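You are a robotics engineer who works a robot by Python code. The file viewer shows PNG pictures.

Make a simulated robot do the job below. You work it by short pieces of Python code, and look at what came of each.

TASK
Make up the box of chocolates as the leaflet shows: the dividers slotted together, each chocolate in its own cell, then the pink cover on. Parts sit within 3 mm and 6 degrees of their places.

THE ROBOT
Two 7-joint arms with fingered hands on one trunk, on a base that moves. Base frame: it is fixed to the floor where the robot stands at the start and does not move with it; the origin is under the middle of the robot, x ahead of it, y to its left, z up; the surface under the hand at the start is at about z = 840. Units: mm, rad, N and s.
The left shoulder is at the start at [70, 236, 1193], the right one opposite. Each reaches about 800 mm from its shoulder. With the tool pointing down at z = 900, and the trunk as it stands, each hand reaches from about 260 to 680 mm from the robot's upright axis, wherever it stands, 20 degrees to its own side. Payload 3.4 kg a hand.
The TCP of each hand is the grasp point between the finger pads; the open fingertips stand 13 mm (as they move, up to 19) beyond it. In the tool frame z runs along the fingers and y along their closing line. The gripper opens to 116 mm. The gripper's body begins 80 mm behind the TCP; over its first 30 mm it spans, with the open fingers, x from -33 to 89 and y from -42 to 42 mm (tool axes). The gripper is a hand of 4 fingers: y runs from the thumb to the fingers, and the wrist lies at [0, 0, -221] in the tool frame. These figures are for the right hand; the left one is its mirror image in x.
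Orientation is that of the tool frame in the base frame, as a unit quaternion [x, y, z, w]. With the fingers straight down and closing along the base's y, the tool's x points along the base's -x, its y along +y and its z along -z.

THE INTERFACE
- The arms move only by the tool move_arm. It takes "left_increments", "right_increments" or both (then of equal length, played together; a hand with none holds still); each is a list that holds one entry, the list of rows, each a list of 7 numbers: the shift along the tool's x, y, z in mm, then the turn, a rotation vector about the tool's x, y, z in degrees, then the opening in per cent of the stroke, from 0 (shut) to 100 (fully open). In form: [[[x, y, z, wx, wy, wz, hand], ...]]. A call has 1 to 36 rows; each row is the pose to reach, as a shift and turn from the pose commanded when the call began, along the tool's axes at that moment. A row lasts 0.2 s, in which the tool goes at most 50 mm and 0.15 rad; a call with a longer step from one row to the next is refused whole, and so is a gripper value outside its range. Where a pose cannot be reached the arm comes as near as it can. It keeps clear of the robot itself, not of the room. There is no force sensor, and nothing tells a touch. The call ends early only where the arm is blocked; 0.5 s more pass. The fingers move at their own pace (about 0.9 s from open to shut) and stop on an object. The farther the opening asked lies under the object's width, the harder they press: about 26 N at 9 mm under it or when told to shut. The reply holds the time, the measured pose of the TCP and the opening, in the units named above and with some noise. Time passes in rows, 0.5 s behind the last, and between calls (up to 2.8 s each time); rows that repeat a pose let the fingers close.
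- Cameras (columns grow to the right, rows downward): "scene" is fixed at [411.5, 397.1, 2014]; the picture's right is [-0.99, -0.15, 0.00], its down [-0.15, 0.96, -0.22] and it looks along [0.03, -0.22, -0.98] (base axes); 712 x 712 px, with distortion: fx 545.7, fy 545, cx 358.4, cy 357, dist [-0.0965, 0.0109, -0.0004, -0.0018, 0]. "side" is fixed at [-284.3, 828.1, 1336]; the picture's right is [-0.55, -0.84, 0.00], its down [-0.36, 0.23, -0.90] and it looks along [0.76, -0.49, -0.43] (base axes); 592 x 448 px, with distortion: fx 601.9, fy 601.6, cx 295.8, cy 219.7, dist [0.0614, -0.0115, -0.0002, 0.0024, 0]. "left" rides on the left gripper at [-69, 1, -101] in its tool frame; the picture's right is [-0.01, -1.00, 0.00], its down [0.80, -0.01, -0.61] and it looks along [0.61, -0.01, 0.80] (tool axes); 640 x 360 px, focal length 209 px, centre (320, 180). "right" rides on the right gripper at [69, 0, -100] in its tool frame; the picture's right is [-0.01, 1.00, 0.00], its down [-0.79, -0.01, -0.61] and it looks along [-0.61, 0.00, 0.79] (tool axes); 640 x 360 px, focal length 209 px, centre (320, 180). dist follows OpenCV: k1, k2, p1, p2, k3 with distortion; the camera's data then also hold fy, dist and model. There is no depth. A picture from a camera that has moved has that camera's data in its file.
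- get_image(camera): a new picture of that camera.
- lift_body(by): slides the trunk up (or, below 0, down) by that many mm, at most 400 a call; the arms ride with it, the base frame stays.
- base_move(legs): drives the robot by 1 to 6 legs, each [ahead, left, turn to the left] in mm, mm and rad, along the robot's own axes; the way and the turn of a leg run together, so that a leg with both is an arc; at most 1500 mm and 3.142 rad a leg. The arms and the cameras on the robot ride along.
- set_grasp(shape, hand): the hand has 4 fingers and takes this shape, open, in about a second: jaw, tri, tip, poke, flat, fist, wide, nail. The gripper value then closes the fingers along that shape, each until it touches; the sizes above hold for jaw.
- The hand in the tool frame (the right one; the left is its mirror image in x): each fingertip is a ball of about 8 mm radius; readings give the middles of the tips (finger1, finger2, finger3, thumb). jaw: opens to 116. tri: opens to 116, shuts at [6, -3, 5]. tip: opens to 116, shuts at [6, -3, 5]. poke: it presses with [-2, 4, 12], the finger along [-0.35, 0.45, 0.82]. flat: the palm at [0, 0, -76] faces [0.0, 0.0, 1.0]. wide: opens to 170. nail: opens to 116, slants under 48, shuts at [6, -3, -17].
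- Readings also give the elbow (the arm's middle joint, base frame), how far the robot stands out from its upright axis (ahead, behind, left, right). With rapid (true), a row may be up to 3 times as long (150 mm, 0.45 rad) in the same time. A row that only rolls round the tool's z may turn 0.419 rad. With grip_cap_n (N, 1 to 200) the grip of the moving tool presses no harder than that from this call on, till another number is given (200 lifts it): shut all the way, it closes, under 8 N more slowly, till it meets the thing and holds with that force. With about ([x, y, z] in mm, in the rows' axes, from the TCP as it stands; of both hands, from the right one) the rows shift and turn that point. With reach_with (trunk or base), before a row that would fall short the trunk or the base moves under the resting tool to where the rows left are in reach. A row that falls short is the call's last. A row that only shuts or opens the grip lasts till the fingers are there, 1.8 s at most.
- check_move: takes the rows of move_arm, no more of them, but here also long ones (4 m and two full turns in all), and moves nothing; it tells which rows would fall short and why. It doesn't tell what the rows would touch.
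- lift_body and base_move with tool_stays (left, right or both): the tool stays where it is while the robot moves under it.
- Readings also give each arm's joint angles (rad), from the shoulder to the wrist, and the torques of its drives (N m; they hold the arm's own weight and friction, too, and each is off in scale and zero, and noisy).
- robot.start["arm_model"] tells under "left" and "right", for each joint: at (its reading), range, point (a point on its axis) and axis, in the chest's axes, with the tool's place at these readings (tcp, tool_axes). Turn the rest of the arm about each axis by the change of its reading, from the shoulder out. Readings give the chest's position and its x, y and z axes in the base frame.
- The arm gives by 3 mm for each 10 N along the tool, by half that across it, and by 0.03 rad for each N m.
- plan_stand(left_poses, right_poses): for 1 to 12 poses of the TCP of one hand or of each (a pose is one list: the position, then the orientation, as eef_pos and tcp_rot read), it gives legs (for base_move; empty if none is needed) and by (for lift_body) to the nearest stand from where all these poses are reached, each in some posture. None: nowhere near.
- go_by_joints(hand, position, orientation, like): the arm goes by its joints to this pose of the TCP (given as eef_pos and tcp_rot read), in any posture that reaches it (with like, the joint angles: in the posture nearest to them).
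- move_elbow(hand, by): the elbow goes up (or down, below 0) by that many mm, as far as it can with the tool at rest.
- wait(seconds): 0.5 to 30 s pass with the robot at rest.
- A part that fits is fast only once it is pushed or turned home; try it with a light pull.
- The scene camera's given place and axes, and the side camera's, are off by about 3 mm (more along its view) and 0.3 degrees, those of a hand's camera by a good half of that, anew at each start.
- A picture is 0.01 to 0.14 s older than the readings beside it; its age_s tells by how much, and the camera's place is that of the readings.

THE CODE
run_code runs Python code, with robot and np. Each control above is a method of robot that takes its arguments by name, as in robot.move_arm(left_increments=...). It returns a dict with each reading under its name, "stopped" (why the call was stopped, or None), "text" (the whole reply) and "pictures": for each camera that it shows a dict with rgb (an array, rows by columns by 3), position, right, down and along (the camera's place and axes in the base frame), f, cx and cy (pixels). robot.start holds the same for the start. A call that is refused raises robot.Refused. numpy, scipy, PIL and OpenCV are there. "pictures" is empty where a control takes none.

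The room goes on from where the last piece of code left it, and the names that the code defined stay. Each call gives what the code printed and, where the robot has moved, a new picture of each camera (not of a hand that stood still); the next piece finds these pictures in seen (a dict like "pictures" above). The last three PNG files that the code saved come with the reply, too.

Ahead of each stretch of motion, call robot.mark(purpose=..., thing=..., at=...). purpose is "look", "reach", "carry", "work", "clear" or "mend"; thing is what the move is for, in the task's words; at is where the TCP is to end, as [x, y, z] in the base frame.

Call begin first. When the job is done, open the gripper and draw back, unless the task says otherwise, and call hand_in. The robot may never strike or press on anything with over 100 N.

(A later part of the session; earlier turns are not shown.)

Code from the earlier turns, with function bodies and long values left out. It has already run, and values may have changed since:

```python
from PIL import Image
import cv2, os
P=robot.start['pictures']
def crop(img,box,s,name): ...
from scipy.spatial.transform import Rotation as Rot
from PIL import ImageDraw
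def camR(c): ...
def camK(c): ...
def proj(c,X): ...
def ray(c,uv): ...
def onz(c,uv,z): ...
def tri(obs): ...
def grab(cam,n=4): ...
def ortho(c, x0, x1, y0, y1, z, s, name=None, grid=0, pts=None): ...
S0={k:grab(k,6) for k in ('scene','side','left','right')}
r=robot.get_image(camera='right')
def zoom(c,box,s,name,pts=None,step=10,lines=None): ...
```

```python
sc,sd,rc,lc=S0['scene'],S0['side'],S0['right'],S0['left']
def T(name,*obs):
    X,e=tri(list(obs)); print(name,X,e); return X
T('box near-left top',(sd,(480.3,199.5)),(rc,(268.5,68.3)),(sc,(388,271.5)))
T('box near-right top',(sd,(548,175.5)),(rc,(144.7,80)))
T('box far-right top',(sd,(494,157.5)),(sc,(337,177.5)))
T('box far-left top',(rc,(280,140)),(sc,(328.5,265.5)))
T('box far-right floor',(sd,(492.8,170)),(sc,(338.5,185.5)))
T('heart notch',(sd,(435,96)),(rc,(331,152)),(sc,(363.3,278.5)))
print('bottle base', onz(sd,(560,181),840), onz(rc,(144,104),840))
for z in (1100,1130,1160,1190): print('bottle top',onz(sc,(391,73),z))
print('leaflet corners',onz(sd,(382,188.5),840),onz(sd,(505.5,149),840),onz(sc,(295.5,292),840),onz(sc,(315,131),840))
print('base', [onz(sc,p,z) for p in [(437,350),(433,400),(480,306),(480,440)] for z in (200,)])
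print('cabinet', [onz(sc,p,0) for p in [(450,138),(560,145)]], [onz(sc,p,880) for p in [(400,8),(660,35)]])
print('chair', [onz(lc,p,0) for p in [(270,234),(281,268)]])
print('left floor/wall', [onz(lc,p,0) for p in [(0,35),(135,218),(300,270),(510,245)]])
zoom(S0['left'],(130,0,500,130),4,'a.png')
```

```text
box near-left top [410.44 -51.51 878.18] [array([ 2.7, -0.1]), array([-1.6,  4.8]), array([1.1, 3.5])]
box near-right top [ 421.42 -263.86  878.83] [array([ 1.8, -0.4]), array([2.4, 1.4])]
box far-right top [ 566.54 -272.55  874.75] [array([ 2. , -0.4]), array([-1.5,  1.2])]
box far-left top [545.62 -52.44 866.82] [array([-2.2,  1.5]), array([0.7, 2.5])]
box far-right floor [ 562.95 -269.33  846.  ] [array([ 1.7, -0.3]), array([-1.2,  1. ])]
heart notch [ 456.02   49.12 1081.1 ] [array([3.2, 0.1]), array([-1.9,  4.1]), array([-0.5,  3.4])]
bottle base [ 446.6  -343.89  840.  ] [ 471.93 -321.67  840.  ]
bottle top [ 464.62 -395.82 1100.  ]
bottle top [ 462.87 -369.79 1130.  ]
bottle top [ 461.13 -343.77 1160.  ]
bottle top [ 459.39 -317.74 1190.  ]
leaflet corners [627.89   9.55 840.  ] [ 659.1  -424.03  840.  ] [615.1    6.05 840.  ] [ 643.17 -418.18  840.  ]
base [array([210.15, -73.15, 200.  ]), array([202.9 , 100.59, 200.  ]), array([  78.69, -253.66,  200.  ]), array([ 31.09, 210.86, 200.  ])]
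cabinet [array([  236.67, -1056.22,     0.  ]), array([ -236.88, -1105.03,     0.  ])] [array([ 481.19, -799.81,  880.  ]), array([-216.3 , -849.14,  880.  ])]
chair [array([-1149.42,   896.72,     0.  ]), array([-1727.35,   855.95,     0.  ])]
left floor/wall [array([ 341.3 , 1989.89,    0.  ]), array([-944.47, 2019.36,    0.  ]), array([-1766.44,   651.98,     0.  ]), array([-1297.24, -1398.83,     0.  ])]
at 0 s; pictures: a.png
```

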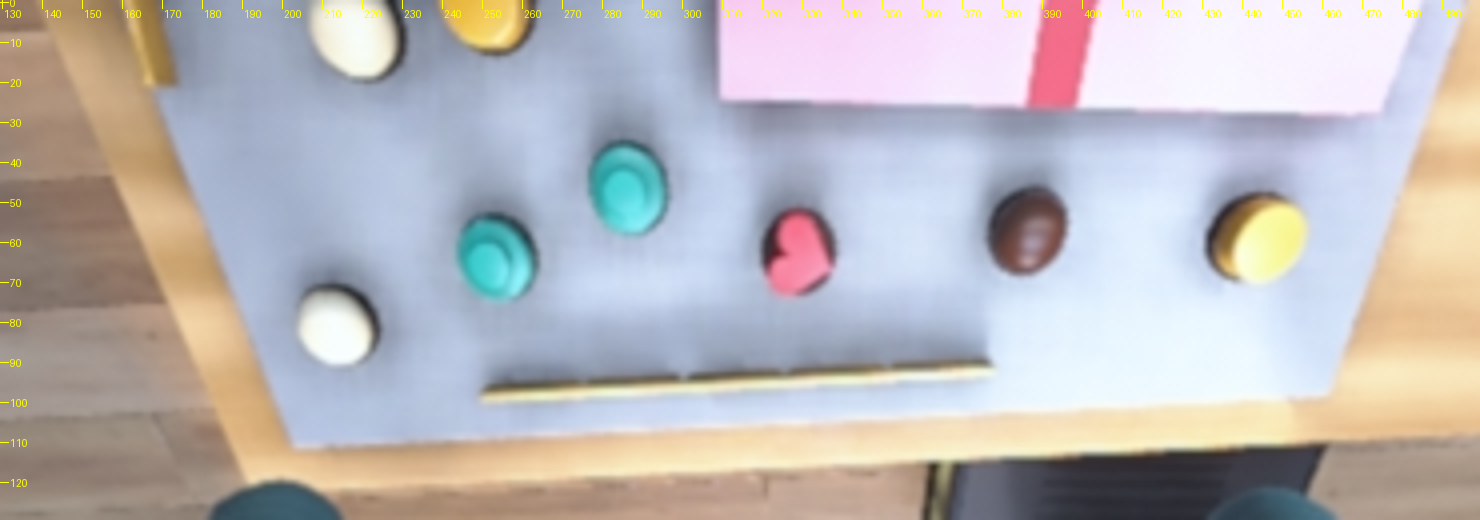

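```python
zoom(S0['right'],(380,0,640,200),6,'a.png')
zoom(S0['side'],(40,180,430,400),4,'b.png')
zoom(S0['scene'],(205,370,430,635),5.5,'c.png')
```

```text
at 0 s; pictures: a.png, b.png, c.png
```

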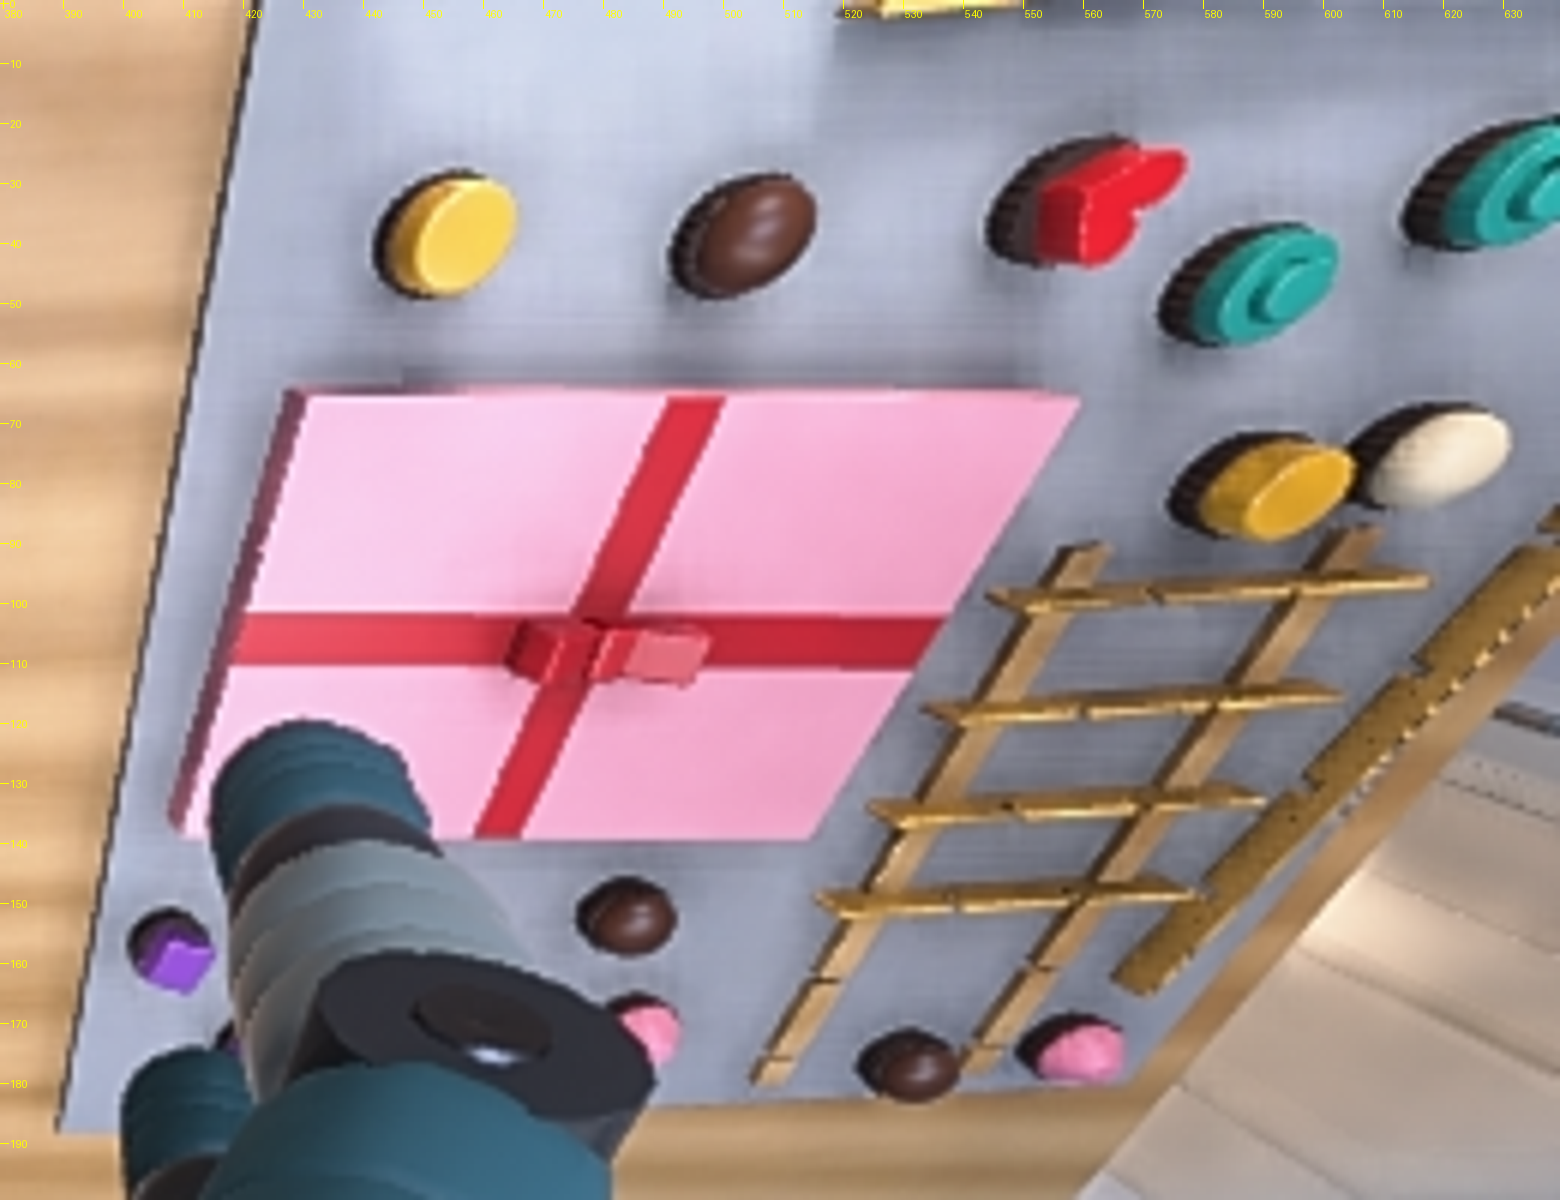

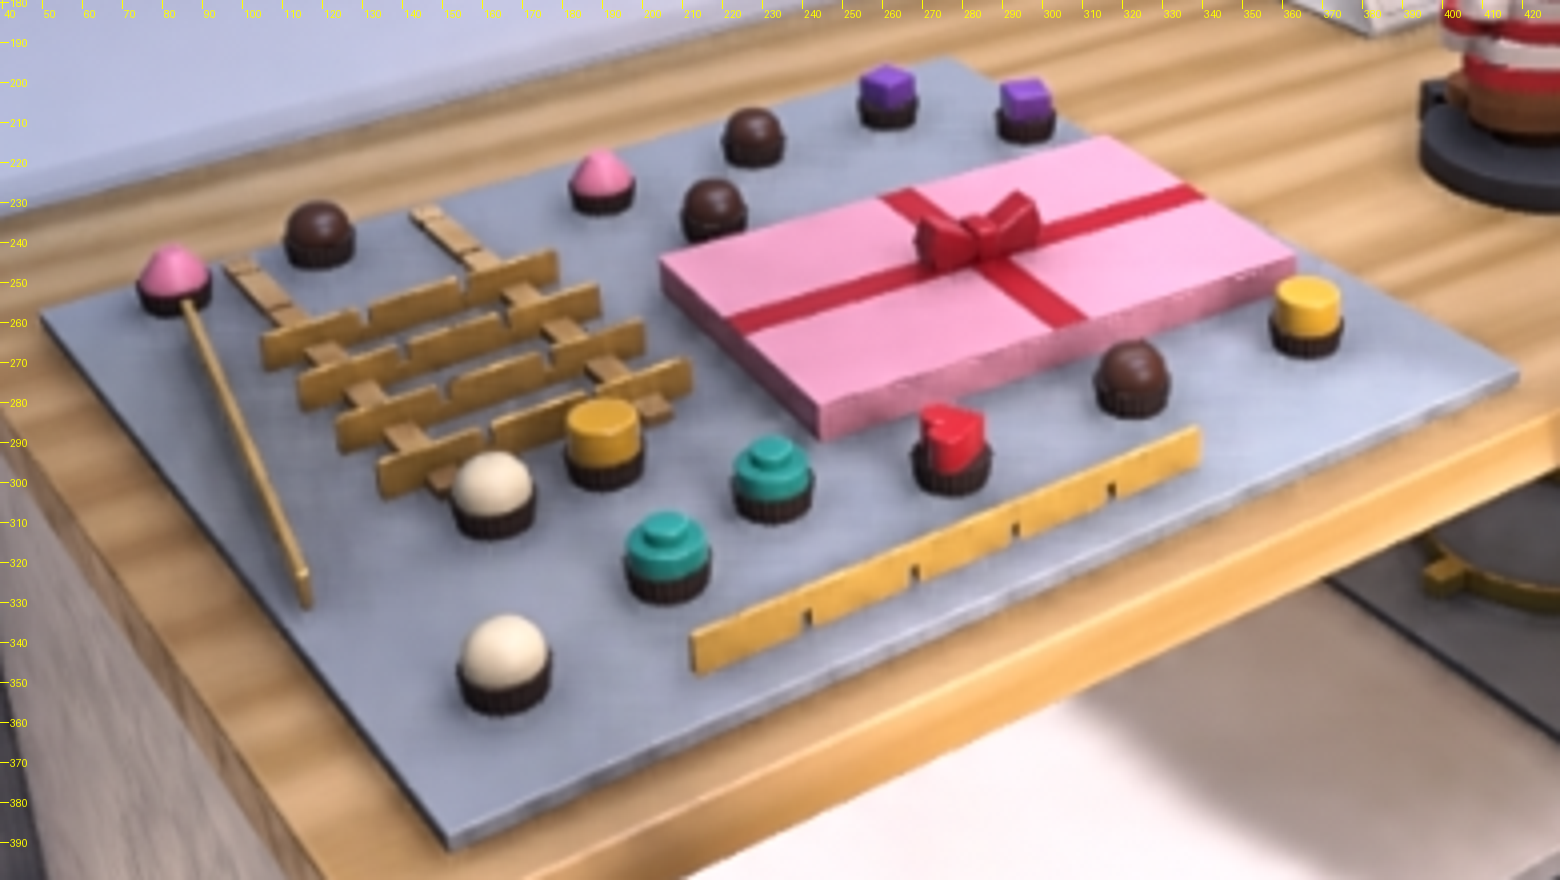

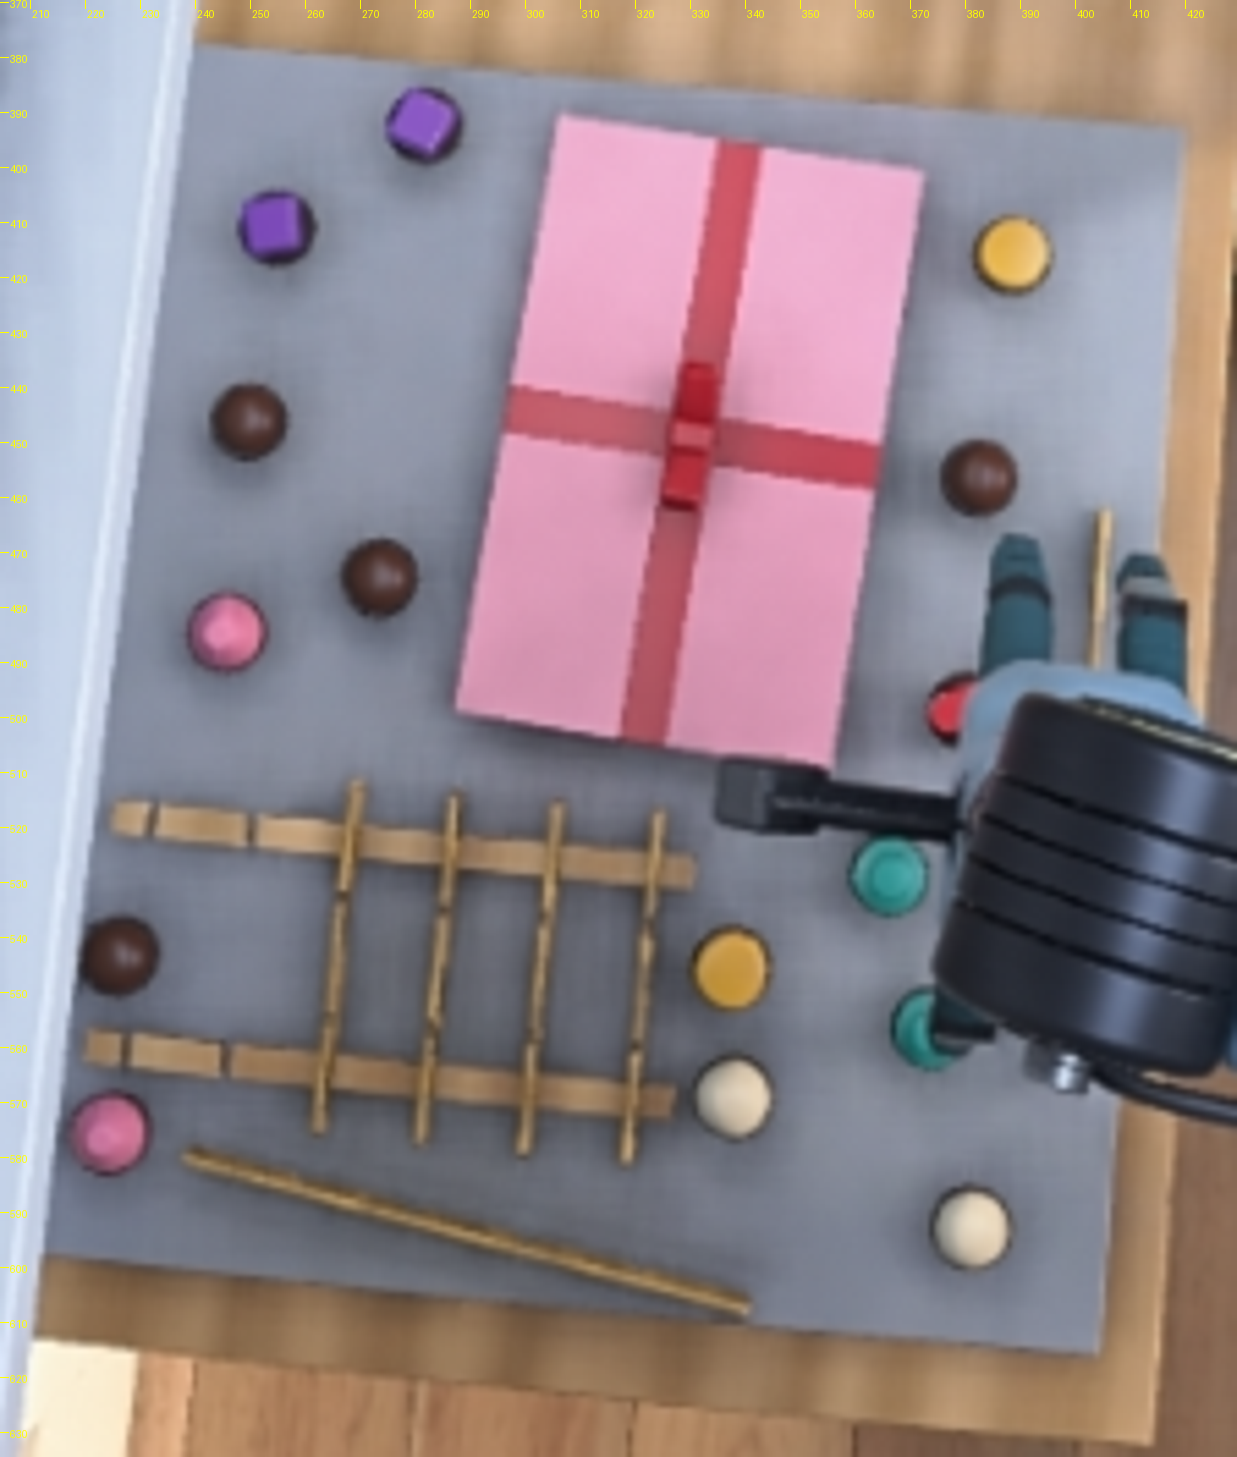

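```python
from scipy.optimize import least_squares
def z2p(box,s): return lambda x,y:(x/s-.5+box[0],y/s-.5+box[1])
R_=z2p((380,0),6); D_=z2p((40,180),4); C_=z2p((205,370),5.5); L_=z2p((130,0),4)
R2=z2p((130,50),6); D2=z2p((380,80),7); C2=z2p((300,50),4)
obs={
'lid_nr':dict(right=R_(307,395),side=D_(1297,257),scene=C_(924,171),left=L_(1383,115)),
'lid_nl':dict(right=R_(1081,398),side=D_(821,403),left=L_(720,99)),
'lid_fl':dict(right=R_(812,839),side=D_(660,257),scene=C_(456,710)),
'lid_fr':dict(right=R_(184,838),side=D_(1107,135),scene=C_(560,113)),
'mat_nr':dict(side=D_(1520,371),scene=C_(1187,129),left=L_(1333,393)),
'mat_nl':dict(side=D_(449,837),scene=C_(1098,1354),left=L_(293,448)),
'mat_fr':dict(side=D_(950,56),right=R_(62,1134)),
'yel1':dict(right=R_(463,236),side=D_(1309,292),scene=C_(1014,252),left=L_(1266,238)),
'yel2':dict(right=R_(1297,492),side=D_(603,414),scene=C_(731,969)),
'teal1':dict(right=R_(1297,288),side=D_(771,446),scene=C_(890,877),left=L_(625,192)),
'pur1':dict(right=R_(184,964),side=D_(1026,87),scene=C_(424,120)),
'long1_r':dict(side=D_(1199,427),scene=C_(1105,510),left=L_(991,371)),
'long1_l':dict(side=D_(692,636),left=L_(481,399)),
'long2_f':dict(side=D_(186,302),scene=C_(183,1157),right=R_(1147,994)),
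'long2_n':dict(side=D_(303,573),scene=C_(749,1306),left=L_(146,82)),
's1_l':dict(side=D_(377,461),scene=C_(626,1163),right=R_(1431,581)),
's1_r':dict(side=D_(691,358),scene=C_(659,808),right=R_(1026,604)),
's4_l':dict(side=D_(261,336),scene=C_(318,1134),right=R_(1202,893)),
's4_r':dict(side=D_(556,250),scene=C_(358,779),right=R_(842,910)),
'box_nl':dict(side=D2(716,838),right=R2(836,111),scene=C2(356,884)),
'box_nr':dict(side=D2(1192,668),right=R2(90,184)),
'box_fr':dict(side=D2(812,547),scene=C2(150,513)),
'box_fl':dict(right=R2(903,545),scene=C2(116,865)),
'box_fr_floor':dict(side=D2(803,632),scene=C2(158,544)),
'box_fl_floor':dict(right=R2(886,506)),
'heart':dict(side=D2(396,112),right=R2(1208,603),scene=C2(255,922)),
'leaf_l':dict(side=D_(1372,36),right=R2(1086,664),scene=(295.5,292)),
}
obs={k:v for k,v in obs.items() if len(v)>1}
def adj(c,p):
    c=dict(c); R=camR(c)@Rot.from_rotvec(np.radians(p[3:6])).as_matrix().T
    c['position']=c['position']+p[:3]; c['right'],c['down'],c['along']=R; return c
names=list(obs); cams=['scene','side','right','left']
X0=np.array([tri([(S0[k],uv) for k,uv in obs[n].items()])[0] for n in names])
sig={'scene':[3,3,6,.3,.3,.3],'side':[5,4,3,.3,.3,.3],'right':[1.7]*3+[.2]*3,'left':[1.7]*3+[.2]*3}
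def res(p):
    cs={k:adj(S0[k],p[6*i:6*i+6]) for i,k in enumerate(cams)}
    X=p[24:].reshape(-1,3); r=[]
    for n,x in zip(names,X):
        for k,uv in obs[n].items(): r+=list((proj(cs[k],x)-uv)/.5)
    for i,k in enumerate(cams): r+=list(p[6*i:6*i+6]/sig[k])
    return np.array(r)
o=least_squares(res,np.r_[np.zeros(24),X0.ravel()],loss='soft_l1')
CA={k:o.x[6*i:6*i+6] for i,k in enumerate(cams)}
for k in cams: print(k,CA[k])
S1={k:adj(S0[k],CA[k]) for k in cams}
PX=dict(zip(names,o.x[24:].reshape(-1,3)))
for n in names: print(n,PX[n],{k:np.round(proj(S1[k],PX[n])-uv,1).tolist() for k,uv in obs[n].items()})
```

```text
scene [ 0.05  1.21  0.43  0.41  0.02 -0.25]
side [-1.47  0.96 -1.67  0.08  0.09 -0.11]
right [ 1.15  0.39  4.66  0.21 -0.1   0.11]
left [-0.92 -1.08 -1.59 -0.01  0.09 -0.04]
lid_nr [405.47 238.24 862.83] {'right': [0.0, -0.3], 'side': [0.4, -0.4], 'scene': [0.0, -0.3], 'left': [-0.7, -0.6]}
lid_nl [407.68 466.75 864.68] {'right': [0.2, -0.4], 'side': [-0.2, 0.1], 'left': [0.3, -0.3]}
lid_fl [549.78 465.82 864.63] {'right': [-0.1, -0.5], 'side': [-0.3, -0.2], 'scene': [0.0, -0.2]}
lid_fr [548.21 237.22 863.87] {'right': [-0.2, -0.3], 'side': [-0.1, -0.2], 'scene': [-0.0, 0.1]}
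mat_nr [306.22 204.32 844.8 ] {'side': [0.3, -0.2], 'scene': [-0.5, -0.3], 'left': [-1.0, 0.0]}
mat_nl [278.77 663.72 846.14] {'side': [-0.2, -0.0], 'scene': [0.2, -0.3], 'left': [-0.0, 0.0]}
mat_fr [702.85 227.97 846.84] {'side': [0.0, 0.1], 'right': [0.0, 0.1]}
yel1 [367.05 265.8  869.86] {'right': [0.1, 0.3], 'side': [-0.6, 0.5], 'scene': [-0.0, 0.0], 'left': [0.8, 0.9]}
yel2 [433.46 542.73 872.17] {'right': [0.1, 0.2], 'side': [0.1, 0.1], 'scene': [0.1, -0.1]}
teal1 [380.64 501.37 871.86] {'right': [0.1, 0.2], 'side': [0.1, 0.1], 'scene': [0.1, -0.2], 'left': [-0.1, 0.0]}
pur1 [598.84 248.36 871.63] {'right': [0.3, 0.4], 'side': [0.3, 0.3], 'scene': [-0.0, -0.1]}
long1_r [318.81 357.27 862.92] {'side': [-0.7, 0.1], 'scene': [0.2, 0.0], 'left': [0.7, 0.1]}
long1_l [306.17 569.46 862.89] {'side': [0.2, 0.0], 'left': [-0.2, -0.1]}
long2_f [622.15 641.36 862.61] {'side': [-0.1, 0.0], 'scene': [0.3, -0.1], 'right': [-0.1, 0.2]}
long2_n [410.1  662.47 862.78] {'side': [0.0, -0.1], 'scene': [-0.6, 0.3], 'left': [0.2, 0.2]}
s1_l [462.24 618.29 863.13] {'side': [0.2, 0.2], 'scene': [-0.5, -0.1], 'right': [0.2, 0.0]}
s1_r [468.3  490.95 863.08] {'side': [-0.1, -0.2], 'scene': [0.3, 0.4], 'right': [-0.3, 0.0]}
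s4_l [574.33 625.45 864.73] {'side': [-0.0, -0.2], 'scene': [0.1, 0.2], 'right': [-0.2, -0.2]}
s4_r [582.38 497.45 862.26] {'side': [0.4, 0.1], 'scene': [-0.2, 0.3], 'right': [0.1, 0.1]}
box_nl [406.77 -47.63 875.23] {'side': [-0.1, 0.0], 'right': [-0.5, 0.6], 'scene': [1.5, 2.3]}
box_nr [ 424.37 -274.65  870.35] {'side': [0.1, -0.0], 'right': [0.1, 0.0]}
box_fr [ 559.91 -267.14  870.51] {'side': [-0.2, 0.0], 'scene': [0.2, -0.1]}
box_fl [544.61 -45.   872.7 ] {'right': [-0.1, 0.0], 'scene': [0.0, 0.1]}
box_fr_floor [ 555.4  -263.14  843.35] {'side': [-0.2, 0.0], 'scene': [0.2, -0.2]}
heart [ 454.25   52.64 1078.34] {'side': [0.1, 0.0], 'right': [0.1, -0.1], 'scene': [-0.2, -0.1]}
leaf_l [613.48  16.9  841.43] {'side': [0.3, -0.2], 'right': [-0.1, -0.3], 'scene': [-0.6, 0.3]}
at 0 s; pictures: none, as the robot has not moved
```

```python
def planeview(c,O,U,V,w,h,s,name=None):
    a=(np.arange(int(w*s))+.5)/s; b=h-(np.arange(int(h*s))+.5)/s
    B,A=np.meshgrid(b,a,indexing='ij')
    uv=proj(c,O+A[...,None]*U+B[...,None]*V).astype(np.float32)
    im=Image.fromarray(cv2.remap(c['rgb'],uv[...,0],uv[...,1],cv2.INTER_LANCZOS4))
    if name: im.save(name)
    return im
A=PX['leaf_l']; B=onz(S1['scene'],(315,131),841); print(B, onz(S1['side'],(505.5,149),841))
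LU=(B-A)/np.linalg.norm(B-A); hn=np.cross([0,0,1],LU)
best=[]
for t in np.arange(10,40,.5):
    V=np.cos(np.radians(t))*np.array([0,0,1.])+np.sin(np.radians(t))*hn
    v=ray(S1['side'],(342,53)); n=np.cross(LU,V); X=S1['side']['position']+v*((A-S1['side']['position'])@n)/(v@n)
    best.append((abs((X-A)@LU),t,X))
best.sort(key=lambda x:x[0]); print(best[0]); t=best[0][1]
LV=np.cos(np.radians(t))*np.array([0,0,1.])+np.sin(np.radians(t))*hn; LO=A.copy()
planeview(S1['side'],LO,LU,LV,440,310,3.3,'a.png')
planeview(S1['scene'],LO,LU,LV,440,150,3.5,'b.png')
planeview(S1['right'],LO,LU,LV,440,310,3.3,'c.png')
```

```text
[ 637.97 -405.11  841.  ] [ 643.39 -409.16  841.  ]
(np.float64(0.1155991851709299), np.float64(29.5), array([ 761.54,   25.34, 1103.54]))
at 0 s; pictures: a.png, b.png, c.png
```

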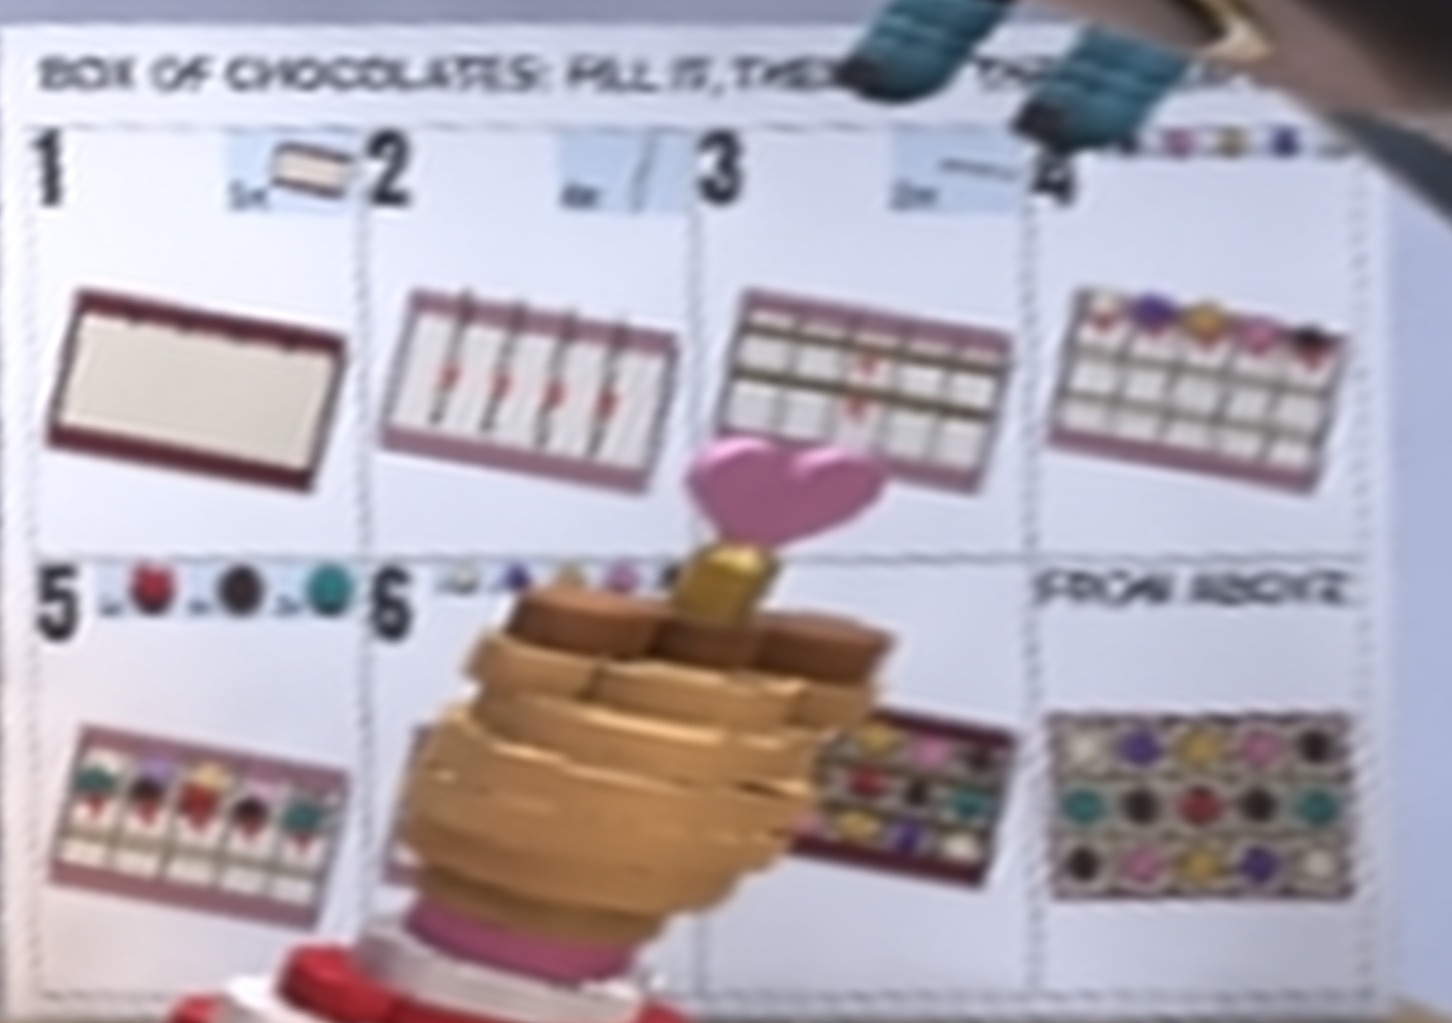

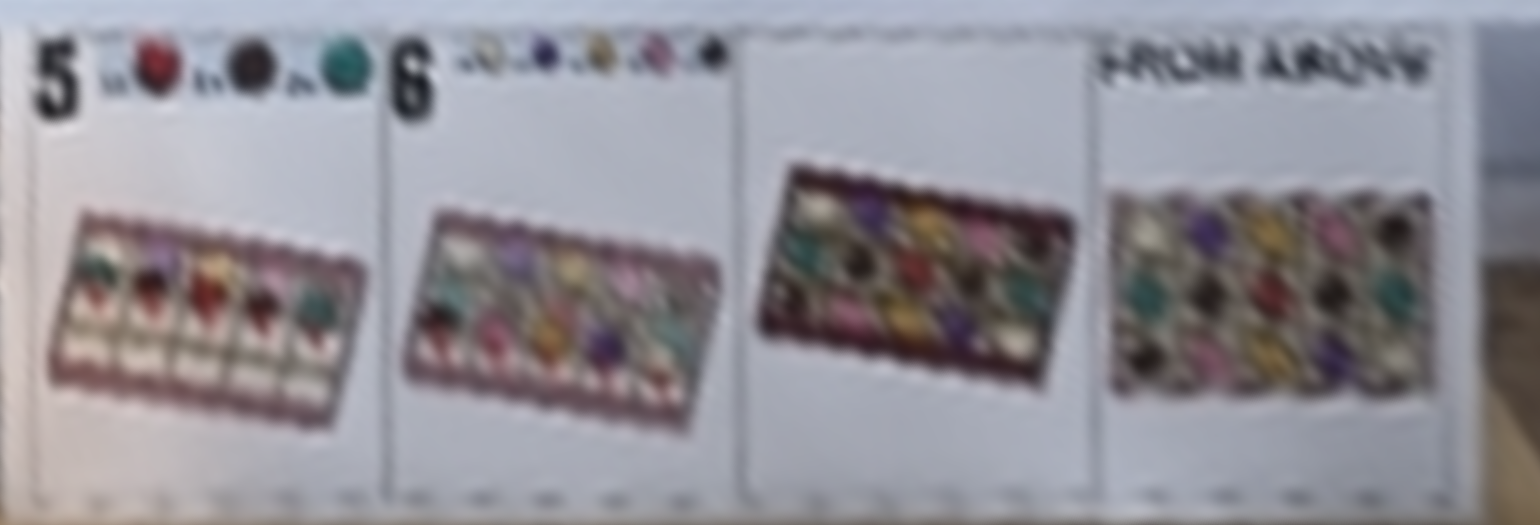

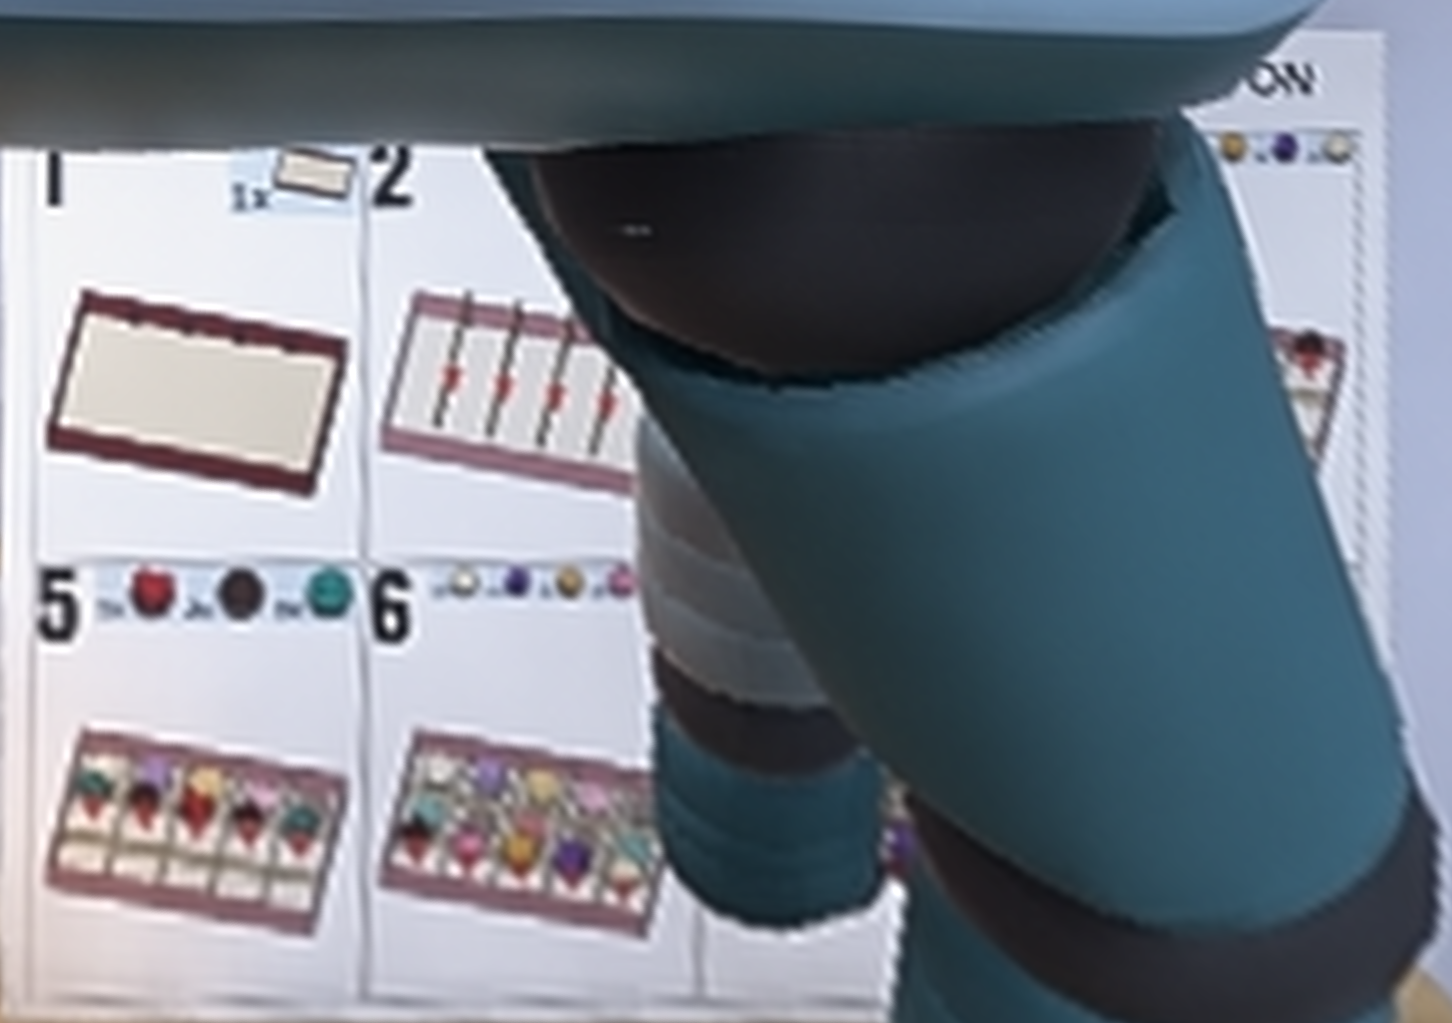

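```python
sc=S1['scene']
chpx={'purA':C_(424,124),'purB':C_(277,228),'yelA':C_(1013,254),'brA':C_(979,477),'brB':C_(249,422),'brC':C_(380,577),'pinkA':C_(227,632),
'brD':C_(120,956),'pinkB':C_(110,1133),'yelB':C_(731,969),'whA':C_(734,1097),'whB':C_(972,1227),'tealA':C_(889,877)}
CH={k:onz(sc,v,858)[:2] for k,v in chpx.items()}
CH['heart']=onz(S1['left'],L_(799,252),859)[:2]; CH['tealB']=onz(S1['left'],L_(498,258),859)[:2]
for k,v in CH.items(): print(k,v)
def Rdown(yaw,tilt=0):
    # yaw (deg) about base z from the nominal tool-down pose; tilt>0 leans the fingers forward (about tool y)
    R0=np.diag([-1.,1,-1])
    return Rot.from_euler('z',yaw,degrees=True).as_matrix()@Rot.from_euler('y',-tilt,degrees=True).as_matrix()@R0
def Q(R): return Rot.from_matrix(R).as_quat().tolist()
def ps(pl,hand='right'):
    r=robot.plan_stand(**{hand+'_poses':[list(map(float,p))+Q(Rdown(y)) for p,y in pl]}); return r['text']
for h in ('right','left'):
    print(h)
    print(ps([((*CH['brD'],860),0),((*CH['brD'],930),0)],h))
    print(ps([((*CH['purB'],860),0),((*CH['purB'],930),0)],h))
    print(ps([((530,-242,860),0),((520,-70,930),0),((*CH['yelA'],860),0),((465,555,860),90)],h))
    print(ps([((530,-242,860),0),((520,-70,930),0),((*CH['purB'],860),0),((578,560,860),90)],h))
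    print(ps([((530,-242,860),0),((520,-70,930),0),((*CH['purB'],860),0),((*CH['pinkB'],860),0),((*CH['brD'],860),0)],h))
zoom(S1['left'],(330,90,480,200),6,'a.png'); zoom(S1['scene'],(410,280,600,460),5,'b.png')
```

```text
purA [600.67 248.28]
purB [650.15 296.87]
yelA [366.84 265.22]
brA [368.1  351.57]
brB [647.29 372.02]
brC [587.37 422.09]
pinkA [641.3  451.19]
brD [659.71 574.89]
pinkB [651.88 638.48]
yelB [433.85 544.65]
whA [425.75 590.04]
whB [332.35 623.41]
tealA [380.7  503.13]
heart [360.6  438.28]
tealB [357.6  553.57]
right
legs: [[0.0, 450.0, 0.0], [0.0, 0.0, 1.047]]
by: -100.0
legs: [[0.0, 150.0, 0.0], [0.0, 0.0, 1.047]]
by: -100.0
legs: [[0.0, 150.0, 0.0], [0.0, 0.0, 1.047]]
by: 0.0
legs: [[0.0, 225.0, 0.0], [0.0, 0.0, 1.047]]
by: -100.0
legs: None
by: None
left
legs: [[0.0, 375.0, 0.0], [0.0, 0.0, -1.047]]
by: 0.0
legs: [[0.0, 75.0, 0.0], [0.0, 0.0, -1.047]]
by: 0.0
legs: [[0.0, -75.0, 0.0], [0.0, 0.0, -0.524]]
by: -100.0
legs: [[0.0, 75.0, 0.0], [0.0, 0.0, -1.047]]
by: -100.0
legs: None
by: None
at 0 s; pictures: scene, side, a.png, b.png
```

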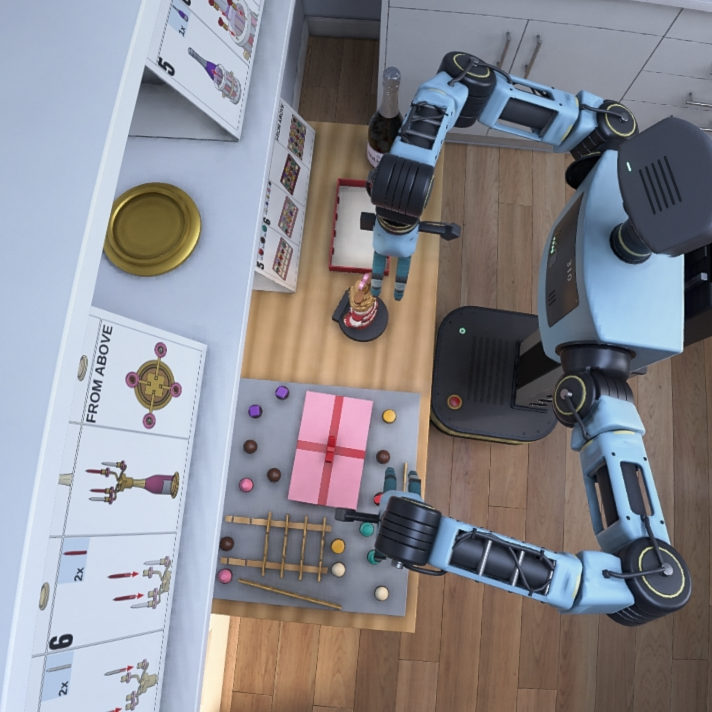

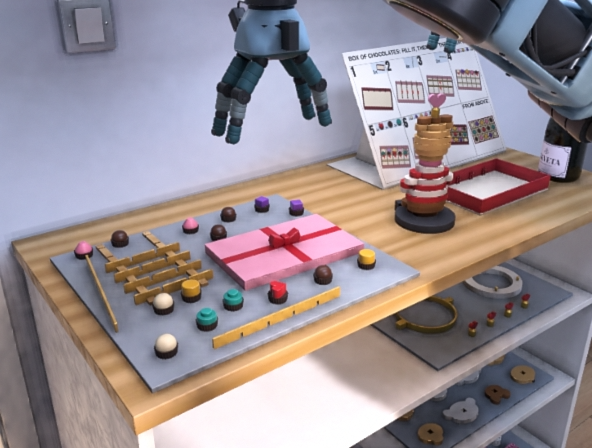

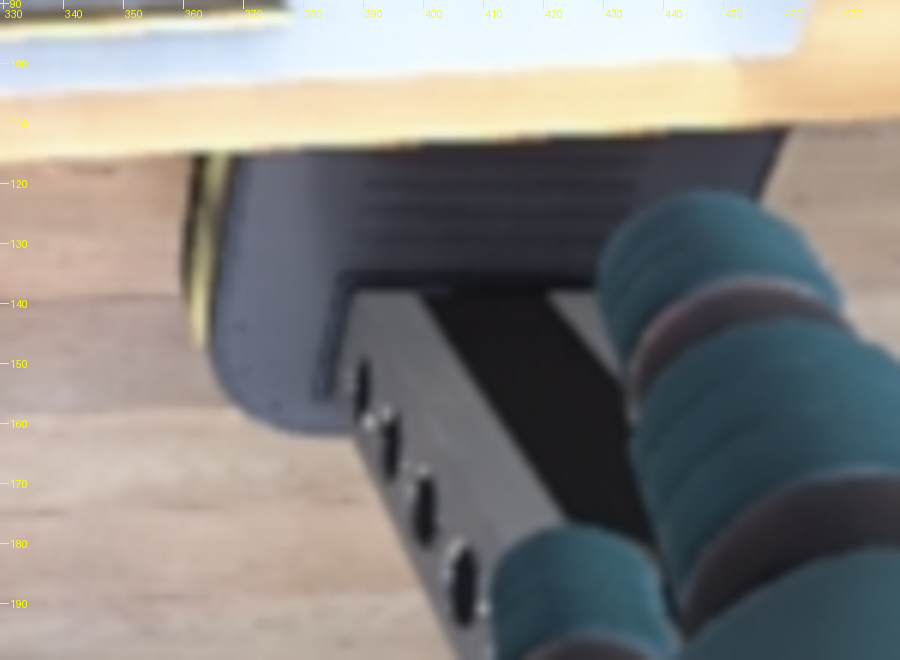

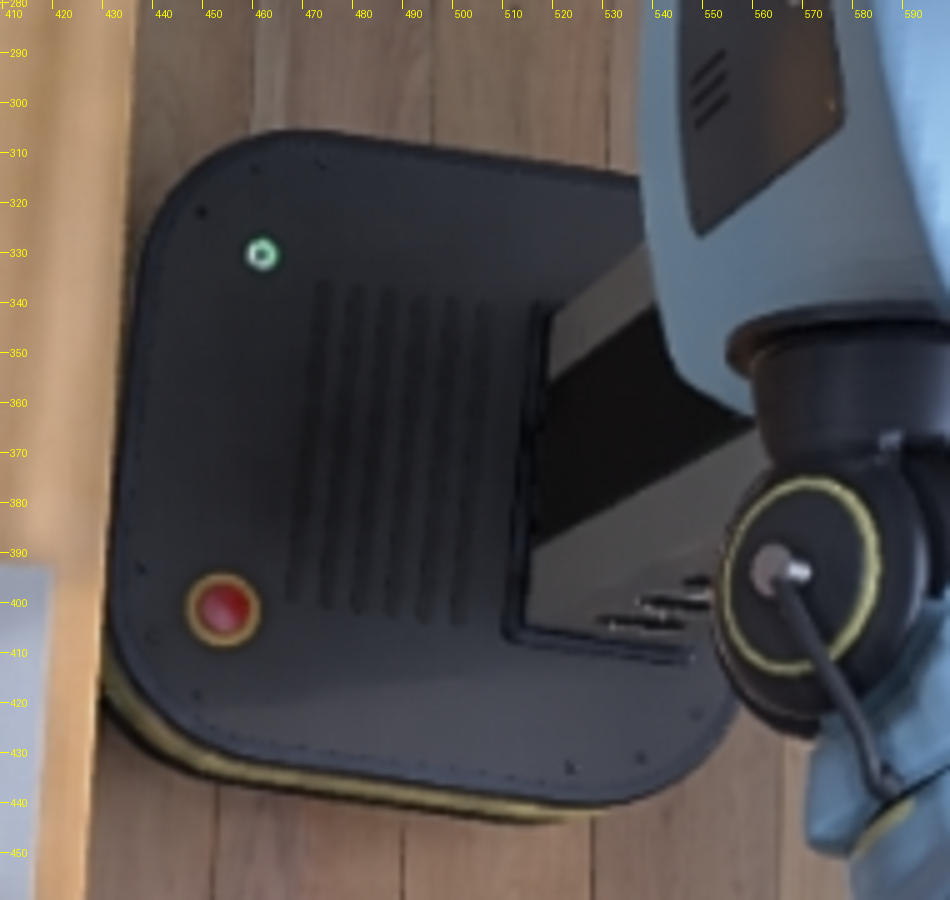

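```python
X=T('col corner',(S1['left'],(386,134.5)),(S1['scene'],(510,407)))
T('col corner2',(S1['left'],(381.5,155.5)),(S1['scene'],(547,412)))
zb=X[2]
for p in [(468,305.5),(447,313),(438,330),(434,360),(431.5,400),(437,418),(456,431),(490,436),(525,440),(545,435),(557,422),(530,314)]: print(p,onz(S1['scene'],p,zb))
print('table edge',[onz(S1['scene'],p,841) for p in [(414,632),(429.5,400),(436,282),(443,150)]])
# shelves under the table from side camera
zoom(S1['side'],(130,250,592,448),3,'a.png',step=20)
AM=robot.start['arm_model']
def fk(q,hand='right',allpts=False):
    m=AM[hand]; R=np.eye(3); t=np.zeros(3); pts=[]; axs=[]
    for i in range(7):
        p=np.array(m['point'][i]); a=np.array(m['axis'][i]); a=a/np.linalg.norm(a)
        pts.append(R@p+t); axs.append(R@a)
        Ri=Rot.from_rotvec(a*(q[i]-m['at'][i])).as_matrix()
        t=R@(p-Ri@p)+t; R=R@Ri
    tcp=R@np.array(m['tcp'])+t; Rt=R@np.array(m['tool_axes']).T
    return (tcp,Rt,np.array(pts),np.array(axs)) if allpts else (tcp,Rt)
tcp,Rt,pts,axs=fk(np.zeros(7),allpts=True); print(pts,axs,tcp,Rt,sep='\n')
```

```text
col corner [-54.72 107.19 223.29] [array([ 0.2, -0.1]), array([0.2, 0.3])]
col corner2 [-181.21  106.19  221.33] [array([ 0.2, -0.1]), array([0.2, 0.3])]
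(468, 305.5) [ 121.79 -224.01  223.29]
(447, 313) [ 191.02 -186.32  223.29]
(438, 330) [ 214.94 -121.62  223.29]
(434, 360) [216.42 -15.69 223.29]
(431.5, 400) [208.76 120.26 223.29]
(437, 418) [183.6  177.05 223.29]
(456, 431) [116.48 210.7  223.29]
(490, 436) [  3.13 211.36 223.29]
(525, 440) [-113.96  208.45  223.29]
(545, 435) [-179.38  182.93  223.29]
(557, 422) [-216.42  134.37  223.29]
(530, 314) [ -95.78 -225.88  223.29]
table edge [array([254.08, 694.75, 841.  ]), array([283.01, 216.77, 841.  ]), array([299.93, -54.44, 841.  ]), array([ 319.82, -398.62,  841.  ])]
[[  67.5  -171.2    -0.1 ]
 [  67.51 -238.1    -0.22]
 [  67.69 -238.01  -82.22]
 [  96.73 -237.71 -273.58]
 [  68.25 -237.59 -370.8 ]
 [  68.65 -237.27 -577.19]
 [  68.74 -237.22 -632.19]]
[[ 0. -1. -0.]
 [-1.  0. -0.]
 [ 0.  0. -1.]
 [-0. -1. -0.]
 [ 0.  0. -1.]
 [-0. -1. -0.]
 [ 0.  0. -1.]]
[  69.1  -236.85 -798.59]
[[ 0.  1.  0.]
 [ 1. -0.  0.]
 [ 0.  0. -1.]]
at 0 s; pictures: a.png
```

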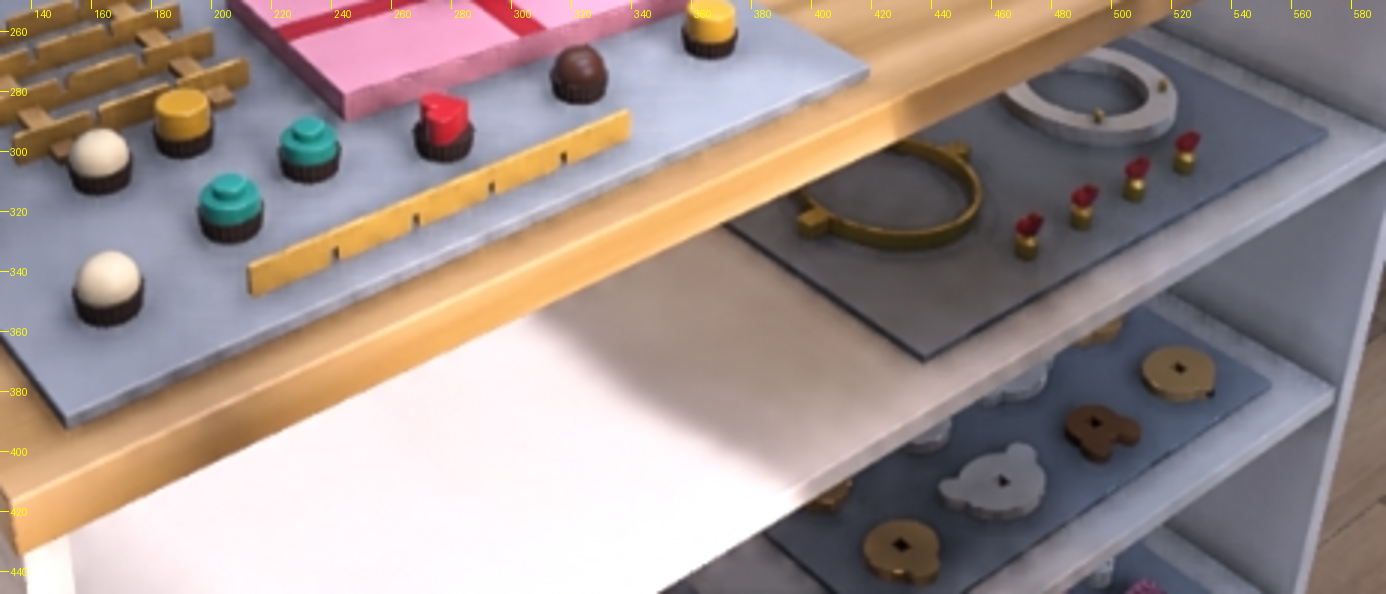

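```python
TA=3.5
def Rz(a): return Rot.from_euler('z',a,degrees=True).as_matrix()
def W(u,v,z=0): return Rz(TA)@np.array([u,v,z],float)
def UV(p): p=np.array(list(p)+[0]*(3-len(p)),float); return Rz(-TA)@p
for k in CH: print(k,UV(CH[k])[:2],end='; ')
print()
for k in ('s1_l','s1_r','s4_l','s4_r','long1_l','long1_r','long2_f','long2_n','heart','box_fl','box_fr','box_nl','box_nr','leaf_l'): print(k,UV(PX[k]),end='; ')
print()
RNG=np.array(AM['right']['range'])
def ik(p,R,q0,elb=None,w=0.02):
    def f(q):
        t,Rt,pts,_=fk(q,allpts=True)
        r=[(t-p),Rot.from_matrix(Rt@R.T).as_rotvec()*300,w*(q-q0)*30]
        if elb is not None: r.append([0.02*(pts[3][2]-elb)])
        return np.concatenate(r)
    o=least_squares(f,np.clip(q0,RNG[:,0]+1e-3,RNG[:,1]-1e-3),bounds=(RNG[:,0],RNG[:,1]))
    return o.x,np.linalg.norm(o.fun[:6])
def rows_abs(p0,R0,poses):
    return [list(map(float,np.r_[R0.T@(np.array(p)-p0),np.degrees(Rot.from_matrix(R0.T@R).as_rotvec()),g])) for p,R,g in poses]
p0=np.array(robot.start['right_eef_pos']); R0=Rot.from_quat(robot.start['right_tcp_rot']).as_matrix()
def test(th,us,vs,path,dz=0):
    hd=th+TA; b=W(us,vs)-Rz(hd)@np.array([68,-238,0]); b[2]=dz
    poses=[(Rz(-hd)@(W(*p)-b),Rz(-hd)@Rdown(TA+y),50) for p,y in path]
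    r=robot.check_move(right_increments=[rows_abs(p0,R0,poses)])
    return b,r
path=[((498,526,950),90),((498,526,860),90),((498,526,950),90),((570,200,1030),45),((570,25,1030),20),((500,-150,1000),0),((472,-252,930),0),((472,-252,860),0),((429,-274,860),-45),((515,-274,860),-45),((515,-100,860),-45),((429,-100,860),45)]
b,r=test(30,180,130,path); print(b,r.keys()); print(r['text'])
```

```text
purA [614.7  211.14]; purB [667.06 256.62]; yelA [382.35 242.33]; brA [388.88 328.44]; brB [668.8  331.81]; brC [612.04 385.44]; pinkA [667.65 411.2 ]; brD [693.58 533.55]; pinkB [689.64 597.49]; yelB [466.29 517.14]; whA [460.98 562.95]; whB [369.79 601.96]; tealA [410.71 478.95]; heart [386.68 415.45]; tealB [390.72 530.7 ]; 
s1_l [499.13 588.91 863.13]; s1_r [497.4  461.44 863.08]; s4_l [611.44 589.22 864.73]; s4_r [611.66 460.97 862.26]; long1_l [340.36 549.71 862.89]; long1_r [340.02 337.14 862.92]; long2_f [660.15 602.18 862.61]; long2_n [449.78 636.2  862.78]; heart [ 456.61   24.81 1078.34]; box_fl [540.84 -78.17 872.7 ]; box_fr [ 542.56 -300.82  870.51]; box_nl [403.1  -72.37 875.23]; box_nr [ 406.81 -300.05  870.35]; leaf_l [613.37 -20.59 841.43]; 
[-16.34 301.68   0.  ] dict_keys(['stopped', 'text', 'every row is in reach', 'right fingertips at the last pose, as now bent (base frame)', 'pictures'])
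every row is in reach
right fingertips at the last pose, as now bent (base frame): [[132.0, -503.0, 855.0], [168.0, -493.0, 855.0], [203.0, -621.0, 855.0], [166.0, -631.0, 855.0]]
at 0 s; pictures: scene, side
```

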